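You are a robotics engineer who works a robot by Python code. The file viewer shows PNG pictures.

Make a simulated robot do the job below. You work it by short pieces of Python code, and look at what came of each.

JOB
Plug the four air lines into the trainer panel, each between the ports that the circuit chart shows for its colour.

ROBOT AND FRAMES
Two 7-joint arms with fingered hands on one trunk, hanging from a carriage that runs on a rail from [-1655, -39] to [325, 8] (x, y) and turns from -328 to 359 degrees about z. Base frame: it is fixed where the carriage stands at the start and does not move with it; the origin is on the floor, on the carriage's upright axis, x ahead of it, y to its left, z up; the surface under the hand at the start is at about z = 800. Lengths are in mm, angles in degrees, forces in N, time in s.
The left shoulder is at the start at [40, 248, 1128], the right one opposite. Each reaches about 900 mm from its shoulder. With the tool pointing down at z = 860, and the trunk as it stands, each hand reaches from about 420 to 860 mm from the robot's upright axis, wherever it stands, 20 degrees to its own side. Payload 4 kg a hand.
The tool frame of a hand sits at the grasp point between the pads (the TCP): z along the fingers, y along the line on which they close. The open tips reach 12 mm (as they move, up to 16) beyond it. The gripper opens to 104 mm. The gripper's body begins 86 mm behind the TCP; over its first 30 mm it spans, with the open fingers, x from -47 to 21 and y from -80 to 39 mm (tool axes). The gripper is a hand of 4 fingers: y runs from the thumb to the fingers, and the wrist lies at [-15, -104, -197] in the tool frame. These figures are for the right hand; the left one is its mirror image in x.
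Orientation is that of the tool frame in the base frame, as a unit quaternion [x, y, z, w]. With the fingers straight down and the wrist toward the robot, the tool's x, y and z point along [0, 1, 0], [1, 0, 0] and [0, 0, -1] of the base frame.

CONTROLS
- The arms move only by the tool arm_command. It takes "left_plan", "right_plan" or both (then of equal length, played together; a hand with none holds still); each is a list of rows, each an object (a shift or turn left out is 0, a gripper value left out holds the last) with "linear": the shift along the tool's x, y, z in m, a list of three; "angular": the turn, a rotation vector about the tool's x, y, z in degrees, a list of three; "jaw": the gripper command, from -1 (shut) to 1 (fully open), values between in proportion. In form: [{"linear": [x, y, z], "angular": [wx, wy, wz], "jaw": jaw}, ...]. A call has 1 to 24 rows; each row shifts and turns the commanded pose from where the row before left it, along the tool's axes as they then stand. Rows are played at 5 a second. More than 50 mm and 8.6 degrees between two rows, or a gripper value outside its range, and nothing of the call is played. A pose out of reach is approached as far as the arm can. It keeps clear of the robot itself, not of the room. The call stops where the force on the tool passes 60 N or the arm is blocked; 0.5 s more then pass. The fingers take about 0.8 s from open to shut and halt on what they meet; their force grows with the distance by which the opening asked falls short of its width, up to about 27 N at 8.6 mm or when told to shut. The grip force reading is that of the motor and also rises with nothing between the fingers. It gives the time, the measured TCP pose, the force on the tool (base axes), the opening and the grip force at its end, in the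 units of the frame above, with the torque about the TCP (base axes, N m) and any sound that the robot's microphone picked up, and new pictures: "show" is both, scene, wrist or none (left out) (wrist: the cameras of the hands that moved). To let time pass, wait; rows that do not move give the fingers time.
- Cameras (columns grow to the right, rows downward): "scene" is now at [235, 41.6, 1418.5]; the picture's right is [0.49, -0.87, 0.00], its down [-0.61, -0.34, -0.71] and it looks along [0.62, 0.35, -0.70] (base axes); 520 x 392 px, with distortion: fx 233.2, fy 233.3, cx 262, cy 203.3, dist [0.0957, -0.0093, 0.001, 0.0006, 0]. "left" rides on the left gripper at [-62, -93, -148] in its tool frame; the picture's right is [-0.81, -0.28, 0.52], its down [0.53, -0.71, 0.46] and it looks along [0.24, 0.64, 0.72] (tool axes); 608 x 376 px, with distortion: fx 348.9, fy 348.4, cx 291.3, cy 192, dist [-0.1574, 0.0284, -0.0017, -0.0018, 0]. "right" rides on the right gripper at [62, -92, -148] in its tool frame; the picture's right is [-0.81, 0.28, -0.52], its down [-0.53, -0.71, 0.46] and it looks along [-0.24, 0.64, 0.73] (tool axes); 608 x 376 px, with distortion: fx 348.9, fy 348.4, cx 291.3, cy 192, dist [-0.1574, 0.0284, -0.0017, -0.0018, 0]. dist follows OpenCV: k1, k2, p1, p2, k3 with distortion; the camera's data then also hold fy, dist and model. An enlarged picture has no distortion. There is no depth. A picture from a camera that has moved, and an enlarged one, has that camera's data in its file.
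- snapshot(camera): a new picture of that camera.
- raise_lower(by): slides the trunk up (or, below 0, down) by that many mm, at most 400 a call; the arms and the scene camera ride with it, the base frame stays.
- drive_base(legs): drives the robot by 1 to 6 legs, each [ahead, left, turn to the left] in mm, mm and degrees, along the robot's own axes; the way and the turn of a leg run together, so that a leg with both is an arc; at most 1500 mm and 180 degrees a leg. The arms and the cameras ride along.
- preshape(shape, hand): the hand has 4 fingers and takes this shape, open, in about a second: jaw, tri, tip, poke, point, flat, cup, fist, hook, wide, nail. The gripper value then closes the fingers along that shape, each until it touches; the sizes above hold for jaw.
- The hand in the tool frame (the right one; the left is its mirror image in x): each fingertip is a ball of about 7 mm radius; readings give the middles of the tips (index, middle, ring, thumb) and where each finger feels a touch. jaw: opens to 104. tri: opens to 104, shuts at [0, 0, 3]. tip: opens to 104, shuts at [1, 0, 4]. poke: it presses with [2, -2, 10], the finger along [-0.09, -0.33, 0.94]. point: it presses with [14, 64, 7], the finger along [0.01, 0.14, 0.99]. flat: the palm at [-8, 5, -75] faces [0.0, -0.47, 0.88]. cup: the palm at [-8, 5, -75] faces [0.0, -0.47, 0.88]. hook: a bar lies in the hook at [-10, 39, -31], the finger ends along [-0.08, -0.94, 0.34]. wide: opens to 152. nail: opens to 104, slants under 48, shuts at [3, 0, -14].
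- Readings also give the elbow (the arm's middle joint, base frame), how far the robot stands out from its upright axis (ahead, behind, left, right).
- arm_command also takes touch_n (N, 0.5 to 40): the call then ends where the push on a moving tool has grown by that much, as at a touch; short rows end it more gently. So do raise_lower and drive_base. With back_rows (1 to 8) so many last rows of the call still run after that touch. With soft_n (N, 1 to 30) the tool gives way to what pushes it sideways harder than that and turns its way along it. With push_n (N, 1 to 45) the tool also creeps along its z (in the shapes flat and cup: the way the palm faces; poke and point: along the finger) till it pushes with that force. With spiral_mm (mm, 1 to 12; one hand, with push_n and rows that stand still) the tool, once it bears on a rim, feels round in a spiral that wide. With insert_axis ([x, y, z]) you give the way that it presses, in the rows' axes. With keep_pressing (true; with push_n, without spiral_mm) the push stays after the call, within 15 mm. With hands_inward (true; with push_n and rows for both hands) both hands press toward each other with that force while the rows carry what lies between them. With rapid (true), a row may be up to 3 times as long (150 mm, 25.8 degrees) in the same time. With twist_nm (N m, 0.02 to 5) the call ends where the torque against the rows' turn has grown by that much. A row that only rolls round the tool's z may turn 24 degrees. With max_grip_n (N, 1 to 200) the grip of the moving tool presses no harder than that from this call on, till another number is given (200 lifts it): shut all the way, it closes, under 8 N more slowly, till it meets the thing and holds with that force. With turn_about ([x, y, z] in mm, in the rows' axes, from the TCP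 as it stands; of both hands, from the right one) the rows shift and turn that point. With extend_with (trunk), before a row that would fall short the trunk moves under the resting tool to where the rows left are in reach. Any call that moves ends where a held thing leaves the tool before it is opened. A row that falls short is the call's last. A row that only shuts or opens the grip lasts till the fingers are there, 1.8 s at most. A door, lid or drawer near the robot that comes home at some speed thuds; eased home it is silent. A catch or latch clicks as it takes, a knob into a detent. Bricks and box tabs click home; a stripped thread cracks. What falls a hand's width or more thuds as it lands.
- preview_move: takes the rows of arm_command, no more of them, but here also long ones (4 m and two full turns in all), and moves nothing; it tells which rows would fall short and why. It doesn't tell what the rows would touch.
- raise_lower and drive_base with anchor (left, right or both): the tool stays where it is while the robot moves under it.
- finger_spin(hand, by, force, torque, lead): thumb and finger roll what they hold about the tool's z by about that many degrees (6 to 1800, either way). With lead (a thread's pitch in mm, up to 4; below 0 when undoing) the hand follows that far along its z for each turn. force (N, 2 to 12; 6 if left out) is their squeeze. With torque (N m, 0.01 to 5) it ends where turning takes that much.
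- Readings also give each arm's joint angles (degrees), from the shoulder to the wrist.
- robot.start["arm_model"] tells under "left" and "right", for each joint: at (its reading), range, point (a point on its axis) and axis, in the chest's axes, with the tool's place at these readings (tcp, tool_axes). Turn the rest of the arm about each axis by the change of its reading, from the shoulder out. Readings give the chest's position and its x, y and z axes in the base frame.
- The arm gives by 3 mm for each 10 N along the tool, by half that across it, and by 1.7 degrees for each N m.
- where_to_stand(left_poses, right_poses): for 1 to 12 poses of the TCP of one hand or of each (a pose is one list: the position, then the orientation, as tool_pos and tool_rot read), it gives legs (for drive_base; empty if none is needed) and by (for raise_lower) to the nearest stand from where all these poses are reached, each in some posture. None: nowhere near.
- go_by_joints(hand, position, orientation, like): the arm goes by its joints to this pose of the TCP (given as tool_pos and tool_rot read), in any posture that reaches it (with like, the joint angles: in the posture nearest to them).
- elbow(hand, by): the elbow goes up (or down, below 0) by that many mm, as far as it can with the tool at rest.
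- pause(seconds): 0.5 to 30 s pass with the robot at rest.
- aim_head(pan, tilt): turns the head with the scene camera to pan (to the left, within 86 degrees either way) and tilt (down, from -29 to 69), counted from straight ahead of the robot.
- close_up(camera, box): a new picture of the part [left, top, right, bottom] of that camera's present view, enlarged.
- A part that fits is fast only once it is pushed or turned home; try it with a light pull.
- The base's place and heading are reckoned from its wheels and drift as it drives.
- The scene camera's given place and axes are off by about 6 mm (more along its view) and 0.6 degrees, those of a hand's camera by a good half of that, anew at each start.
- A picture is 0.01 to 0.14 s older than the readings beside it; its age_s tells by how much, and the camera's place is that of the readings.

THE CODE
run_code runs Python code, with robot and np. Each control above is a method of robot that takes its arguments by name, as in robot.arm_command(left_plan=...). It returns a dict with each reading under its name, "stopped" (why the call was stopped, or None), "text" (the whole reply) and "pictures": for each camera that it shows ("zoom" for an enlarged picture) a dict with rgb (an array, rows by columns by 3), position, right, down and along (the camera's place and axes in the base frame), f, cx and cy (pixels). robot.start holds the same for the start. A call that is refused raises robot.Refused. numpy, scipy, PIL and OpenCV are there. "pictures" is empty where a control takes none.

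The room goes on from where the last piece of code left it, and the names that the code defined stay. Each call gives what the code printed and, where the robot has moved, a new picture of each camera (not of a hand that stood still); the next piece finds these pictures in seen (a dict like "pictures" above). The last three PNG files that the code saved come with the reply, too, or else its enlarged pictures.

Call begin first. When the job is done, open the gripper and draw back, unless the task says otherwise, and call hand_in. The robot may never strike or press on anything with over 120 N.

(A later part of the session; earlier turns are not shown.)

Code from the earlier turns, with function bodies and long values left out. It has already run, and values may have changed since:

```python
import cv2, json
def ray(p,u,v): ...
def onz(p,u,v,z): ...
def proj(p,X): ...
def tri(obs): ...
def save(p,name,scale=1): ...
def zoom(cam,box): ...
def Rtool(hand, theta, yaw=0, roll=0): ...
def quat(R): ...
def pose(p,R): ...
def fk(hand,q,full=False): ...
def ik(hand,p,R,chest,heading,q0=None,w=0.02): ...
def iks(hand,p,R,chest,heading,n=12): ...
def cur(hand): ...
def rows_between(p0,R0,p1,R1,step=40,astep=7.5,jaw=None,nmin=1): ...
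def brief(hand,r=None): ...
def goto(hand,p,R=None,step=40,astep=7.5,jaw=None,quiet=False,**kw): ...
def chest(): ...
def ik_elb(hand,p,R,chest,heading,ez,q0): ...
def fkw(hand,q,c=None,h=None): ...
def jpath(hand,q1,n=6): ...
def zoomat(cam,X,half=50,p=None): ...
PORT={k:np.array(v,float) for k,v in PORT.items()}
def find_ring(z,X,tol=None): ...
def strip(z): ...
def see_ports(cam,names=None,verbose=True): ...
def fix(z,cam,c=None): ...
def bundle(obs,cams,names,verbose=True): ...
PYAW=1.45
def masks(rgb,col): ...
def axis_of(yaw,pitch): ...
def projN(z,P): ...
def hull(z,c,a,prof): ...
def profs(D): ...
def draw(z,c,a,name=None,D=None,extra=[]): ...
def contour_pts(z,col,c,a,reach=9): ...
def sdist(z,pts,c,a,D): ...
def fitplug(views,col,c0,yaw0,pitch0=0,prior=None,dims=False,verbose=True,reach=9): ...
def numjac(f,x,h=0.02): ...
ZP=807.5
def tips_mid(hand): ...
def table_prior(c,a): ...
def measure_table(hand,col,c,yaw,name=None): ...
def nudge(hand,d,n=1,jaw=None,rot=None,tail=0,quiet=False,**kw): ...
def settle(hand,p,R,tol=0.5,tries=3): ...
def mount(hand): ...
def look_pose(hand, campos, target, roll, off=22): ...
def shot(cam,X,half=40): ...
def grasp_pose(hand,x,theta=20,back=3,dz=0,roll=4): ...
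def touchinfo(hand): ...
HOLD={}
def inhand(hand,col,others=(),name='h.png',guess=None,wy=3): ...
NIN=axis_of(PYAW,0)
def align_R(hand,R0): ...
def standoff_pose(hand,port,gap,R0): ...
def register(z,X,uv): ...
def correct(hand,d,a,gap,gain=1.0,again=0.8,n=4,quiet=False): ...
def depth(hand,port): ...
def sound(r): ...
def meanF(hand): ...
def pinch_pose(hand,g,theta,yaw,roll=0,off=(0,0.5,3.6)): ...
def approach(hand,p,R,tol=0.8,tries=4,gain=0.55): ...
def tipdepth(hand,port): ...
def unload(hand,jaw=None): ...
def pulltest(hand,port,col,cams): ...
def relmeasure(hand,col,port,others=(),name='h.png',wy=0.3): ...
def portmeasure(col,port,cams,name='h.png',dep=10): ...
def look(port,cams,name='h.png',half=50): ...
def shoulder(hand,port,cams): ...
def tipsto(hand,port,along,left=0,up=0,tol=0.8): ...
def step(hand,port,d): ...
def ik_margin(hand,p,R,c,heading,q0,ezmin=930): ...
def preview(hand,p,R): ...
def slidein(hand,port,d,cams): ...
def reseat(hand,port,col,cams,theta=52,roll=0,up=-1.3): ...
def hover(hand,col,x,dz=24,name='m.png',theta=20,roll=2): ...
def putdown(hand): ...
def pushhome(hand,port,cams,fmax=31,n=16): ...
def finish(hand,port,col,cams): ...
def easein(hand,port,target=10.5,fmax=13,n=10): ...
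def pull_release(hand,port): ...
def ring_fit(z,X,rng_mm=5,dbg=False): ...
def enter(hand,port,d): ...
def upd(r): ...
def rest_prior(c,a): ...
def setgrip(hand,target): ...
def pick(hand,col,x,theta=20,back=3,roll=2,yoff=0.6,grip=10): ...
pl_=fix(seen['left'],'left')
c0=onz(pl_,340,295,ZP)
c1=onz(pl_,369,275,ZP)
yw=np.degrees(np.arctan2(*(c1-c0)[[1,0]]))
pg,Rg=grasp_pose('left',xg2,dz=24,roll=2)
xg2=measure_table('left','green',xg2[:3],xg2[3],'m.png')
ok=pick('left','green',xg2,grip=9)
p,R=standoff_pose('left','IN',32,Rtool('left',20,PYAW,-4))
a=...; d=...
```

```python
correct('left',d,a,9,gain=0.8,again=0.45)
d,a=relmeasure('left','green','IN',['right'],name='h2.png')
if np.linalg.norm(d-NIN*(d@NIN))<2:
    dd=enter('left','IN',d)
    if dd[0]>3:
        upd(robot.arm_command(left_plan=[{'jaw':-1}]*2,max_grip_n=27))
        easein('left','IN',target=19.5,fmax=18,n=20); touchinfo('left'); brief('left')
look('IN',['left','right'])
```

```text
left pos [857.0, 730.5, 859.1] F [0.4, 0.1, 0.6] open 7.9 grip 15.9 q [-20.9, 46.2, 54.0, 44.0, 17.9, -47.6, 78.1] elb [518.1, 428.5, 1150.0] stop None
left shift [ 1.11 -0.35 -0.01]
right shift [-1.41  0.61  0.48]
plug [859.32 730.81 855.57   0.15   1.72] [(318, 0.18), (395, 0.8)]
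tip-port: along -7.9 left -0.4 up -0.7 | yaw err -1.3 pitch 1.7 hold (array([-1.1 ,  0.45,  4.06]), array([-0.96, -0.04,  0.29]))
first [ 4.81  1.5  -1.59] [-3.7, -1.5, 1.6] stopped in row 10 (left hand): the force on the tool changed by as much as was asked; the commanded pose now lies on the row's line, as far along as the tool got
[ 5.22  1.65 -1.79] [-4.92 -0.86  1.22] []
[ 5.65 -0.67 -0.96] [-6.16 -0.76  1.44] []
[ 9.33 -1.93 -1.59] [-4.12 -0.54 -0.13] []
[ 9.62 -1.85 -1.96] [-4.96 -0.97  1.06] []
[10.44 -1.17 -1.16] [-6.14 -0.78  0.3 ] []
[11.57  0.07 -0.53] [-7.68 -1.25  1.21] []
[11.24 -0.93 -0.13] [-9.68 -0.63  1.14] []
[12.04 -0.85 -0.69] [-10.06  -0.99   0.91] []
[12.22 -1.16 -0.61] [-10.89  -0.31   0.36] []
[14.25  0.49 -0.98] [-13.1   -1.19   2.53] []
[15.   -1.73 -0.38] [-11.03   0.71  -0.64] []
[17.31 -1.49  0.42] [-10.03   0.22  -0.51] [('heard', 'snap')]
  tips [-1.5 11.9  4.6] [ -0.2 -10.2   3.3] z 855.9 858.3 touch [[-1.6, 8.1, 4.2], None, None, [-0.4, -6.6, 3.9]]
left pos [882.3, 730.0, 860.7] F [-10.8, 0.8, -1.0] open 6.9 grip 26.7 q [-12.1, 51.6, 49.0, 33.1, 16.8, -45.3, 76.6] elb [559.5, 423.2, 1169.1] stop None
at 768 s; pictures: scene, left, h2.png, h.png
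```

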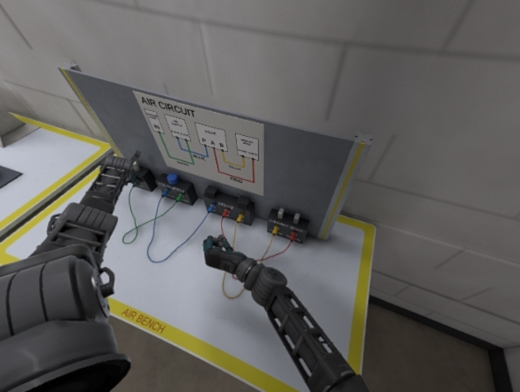

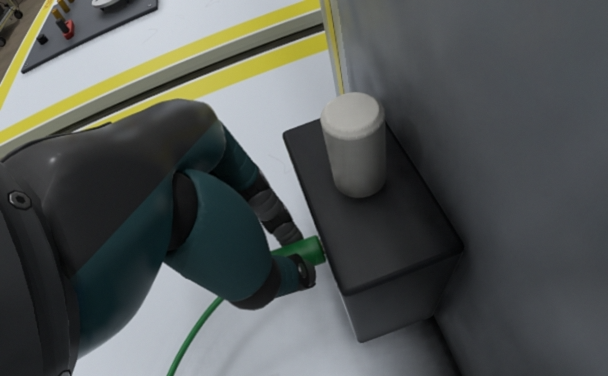

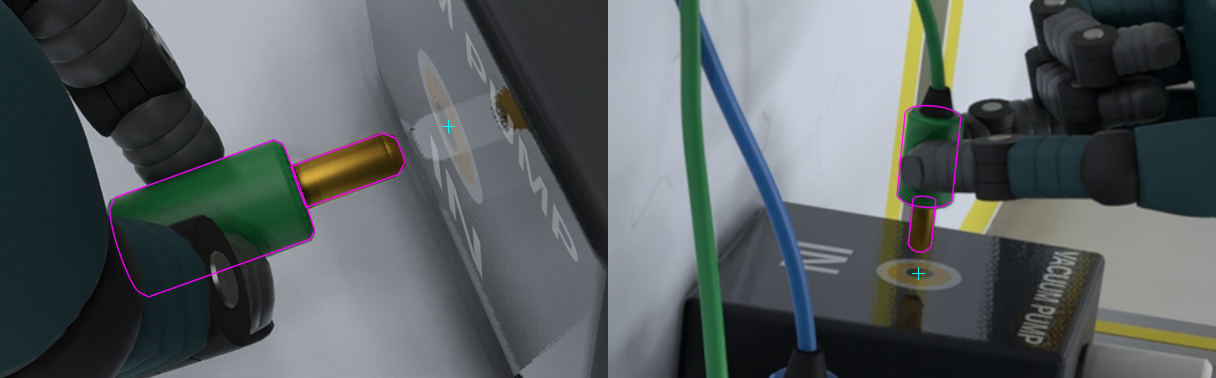

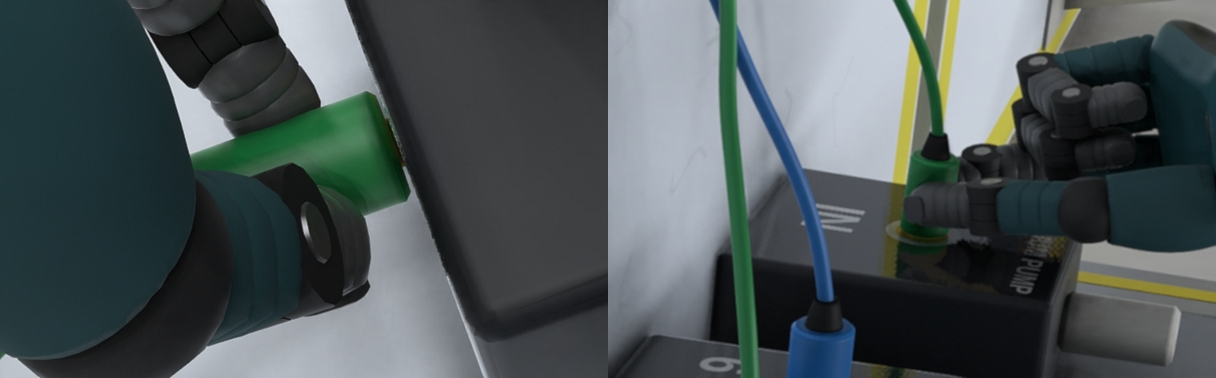

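```python
easein('left','IN',target=21,fmax=16,n=3)
pull_release('left','IN'); look('IN',['left','right'])
nudge('left',[-40,0,60],n=3)
```

```text
[16.25  0.44 -0.28] [-12.34  -1.7    0.07] []
[16.35  0.3  -0.48] [-14.27  -0.71   0.29] []
[16.45  0.3  -0.48] [-14.15  -0.43   0.66] []
   [16.04  0.06 -0.48] [-11.06   0.93  -0.91] []
   [17.43 -1.22  0.21] [-7.37  1.61 -2.87] []
   [16.94 -1.19  0.28] [-4.39  0.75 -2.79] []
   [15.67 -0.75  0.88] [-1.73  0.3  -3.69] []
   [15.67 -0.84  0.74] [-0.96  0.71 -1.72] []
   [15.27 -0.93  0.64] [ 0.95  1.5  -1.71] []
   [15.    0.23  0.1 ] [ 1.59 -0.66  0.57] []
   [14.7   0.14  0.3 ] [ 5.09  0.37 -1.23] []
left pos [849.3, 731.0, 894.9] F [0.2, 0.3, 0.2] open 31.1 grip 0.0 q [-26.4, 44.0, 59.2, 53.9, 18.9, -54.0, 77.7] elb [496.6, 435.0, 1151.7] stop None
left pos [811.5, 730.6, 955.5] F [-0.2, 0.4, 0.4] open 31.1 grip 0.1 q [-36.9, 38.2, 68.7, 71.4, 22.3, -63.7, 76.5] elb [441.0, 447.9, 1154.8] stop None
at 783 s; pictures: scene, left, h.png
```

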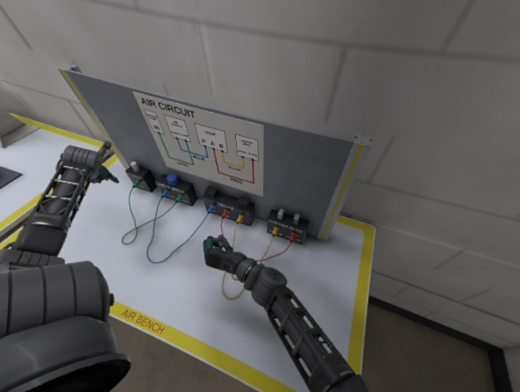

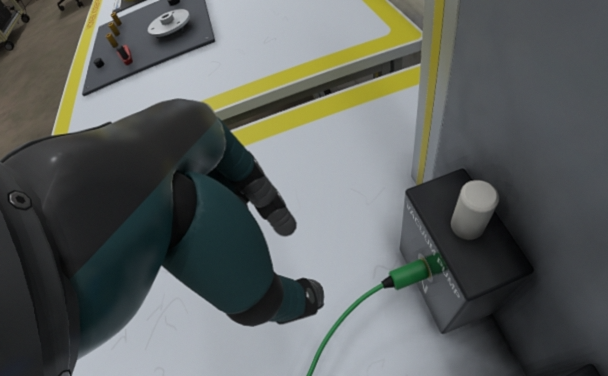

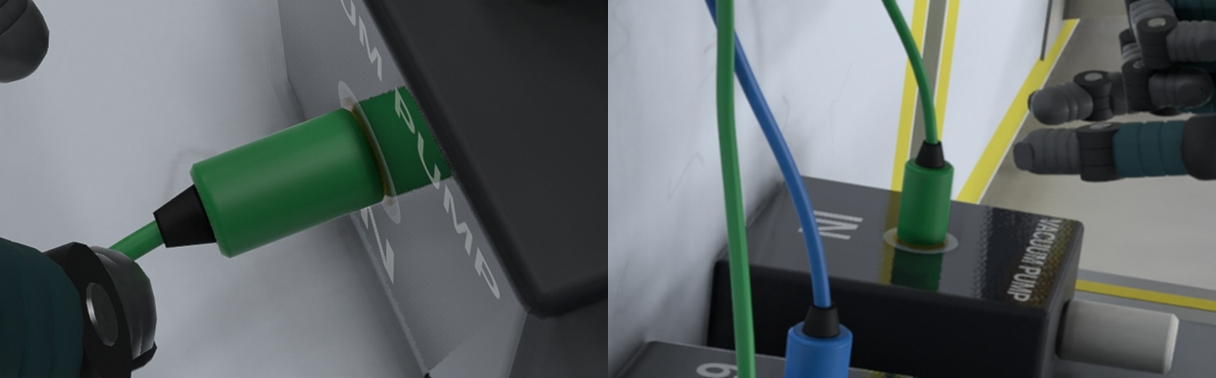

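```python
p,R=look_pose('right',np.array([560,-380,1020.]),[885,86,850],-100); goto('right',p,R)
tiles=[]
for names,y in ((['IN'],690),(['6','4'],500),(['P','A'],290),(['B'],190),(['CL','OP'],30)):
    goto('left',[835,y,935],Rtool('left',20,-8,-3),quiet=True); upd(robot.pause(seconds=0.5))
    for n in names:
        z=zoomat('left',PORT[n]-NIN*12,50); im=cv2.resize(z['rgb'],(380,236)); cv2.putText(im,n,(8,225),0,0.9,(255,255,255),2); tiles.append(im)
save(np.vstack([np.hstack(tiles[:4]),np.hstack(tiles[4:])]),'m.png')
```

```text
right pos [686.1, -242.7, 1043.9] F [1.2, -0.9, -0.1] open 12.4 grip 0.2 q [90.9, 29.7, -131.0, 90.9, -143.6, -42.9, 151.6] elb [304.7, -503.9, 1336.4] stop None
   err [2.5 0.2 2.2] 0.19
at 795 s; pictures: scene, right, left, m.png
```

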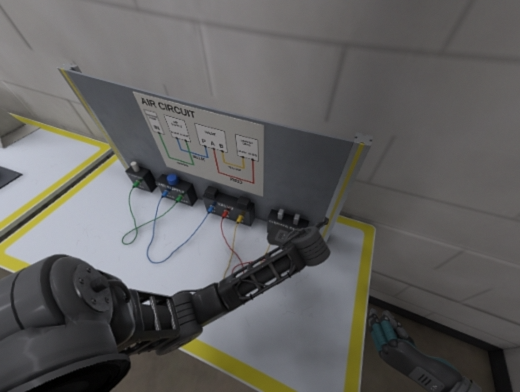

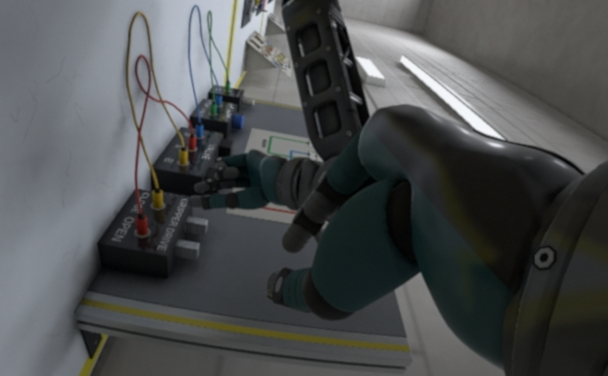

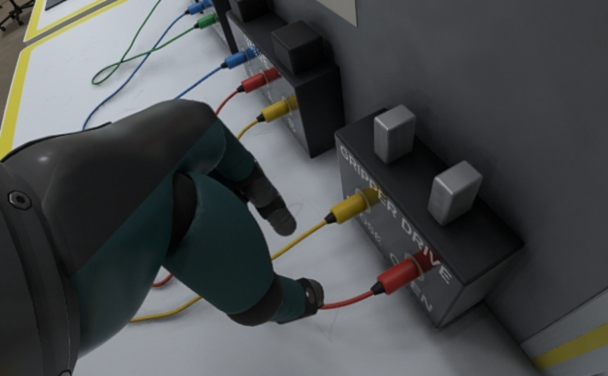

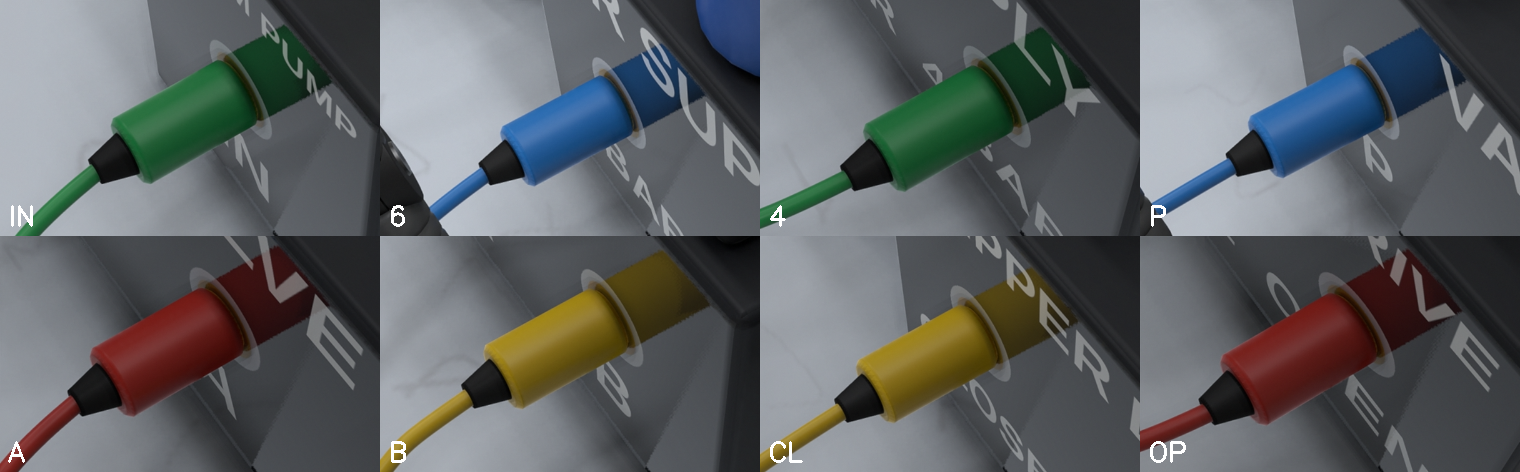

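```python
goto('left',[790,250,1000],Rtool('left',25,-15,-2),quiet=True)
goto('left',[720,640,1120],Rtool('left',25,0,-2))
upd(robot.arm_command(left_plan=[{'jaw':1}]*4,right_plan=[{'jaw':1}]*4))
r=upd(robot.pause(seconds=3)); brief('left'); brief('right')
z=zoom('scene',[110,85,320,310]); save(z,'m.png',1.8)
```

```text
left pos [720.2, 639.1, 1121.2] F [-0.1, 0.4, 0.3] open 31.0 grip 0.1 q [-46.4, 20.1, 88.2, 115.9, 30.2, -85.3, 75.3] elb [327.8, 423.7, 1146.8] stop None
   err [ 0.2 -0.9  1.2] 0.65
left pos [720.2, 638.6, 1121.0] F [-0.1, -0.7, -0.3] open 97.1 grip 0.0 q [-46.4, 20.0, 88.0, 116.1, 29.9, -85.3, 75.5] elb [325.7, 421.8, 1146.7] stop None
right pos [685.8, -242.7, 1043.9] F [0.1, 0.1, -0.1] open 103.8 grip 0.1 q [91.1, 29.7, -131.0, 91.0, -143.5, -42.9, 151.6] elb [304.7, -503.9, 1336.4] stop None
at 810 s; pictures: scene, right, left, m.png
```

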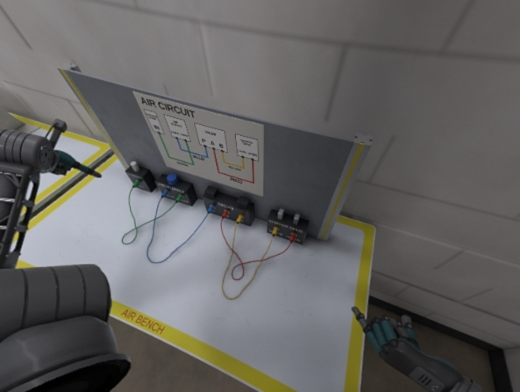

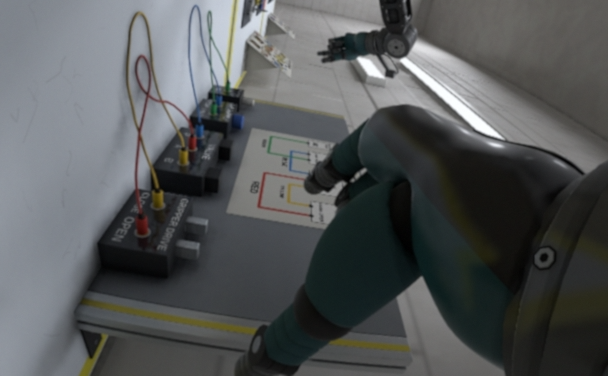

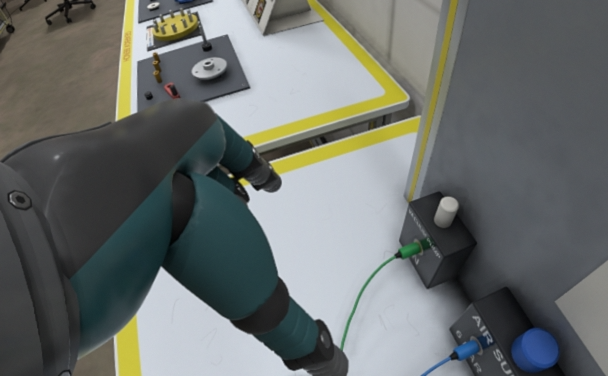

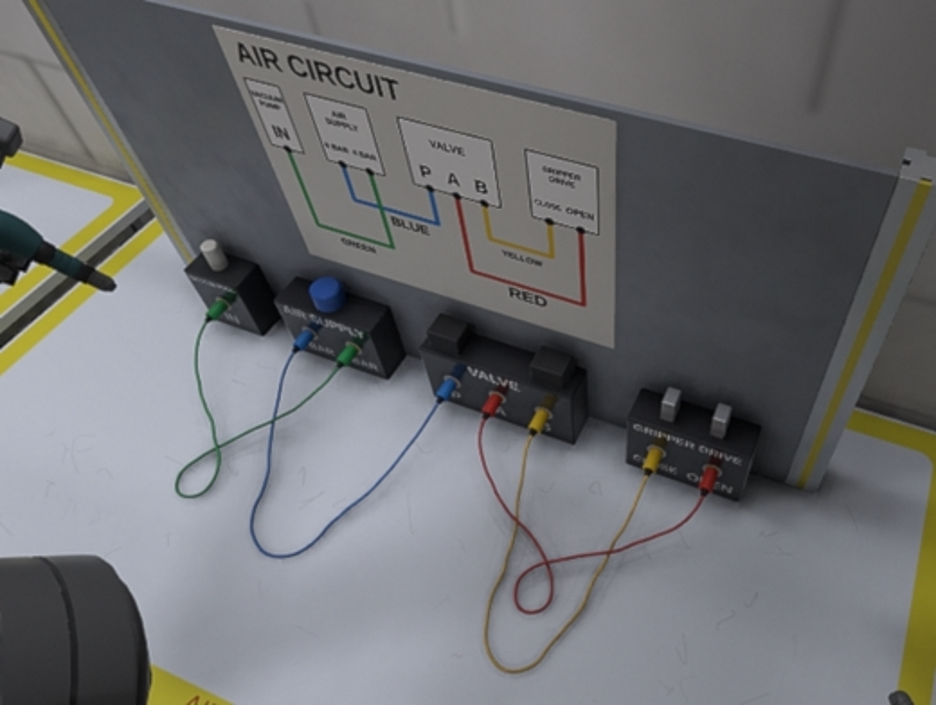

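Request:
hand_in()

```text
Handed in.
```

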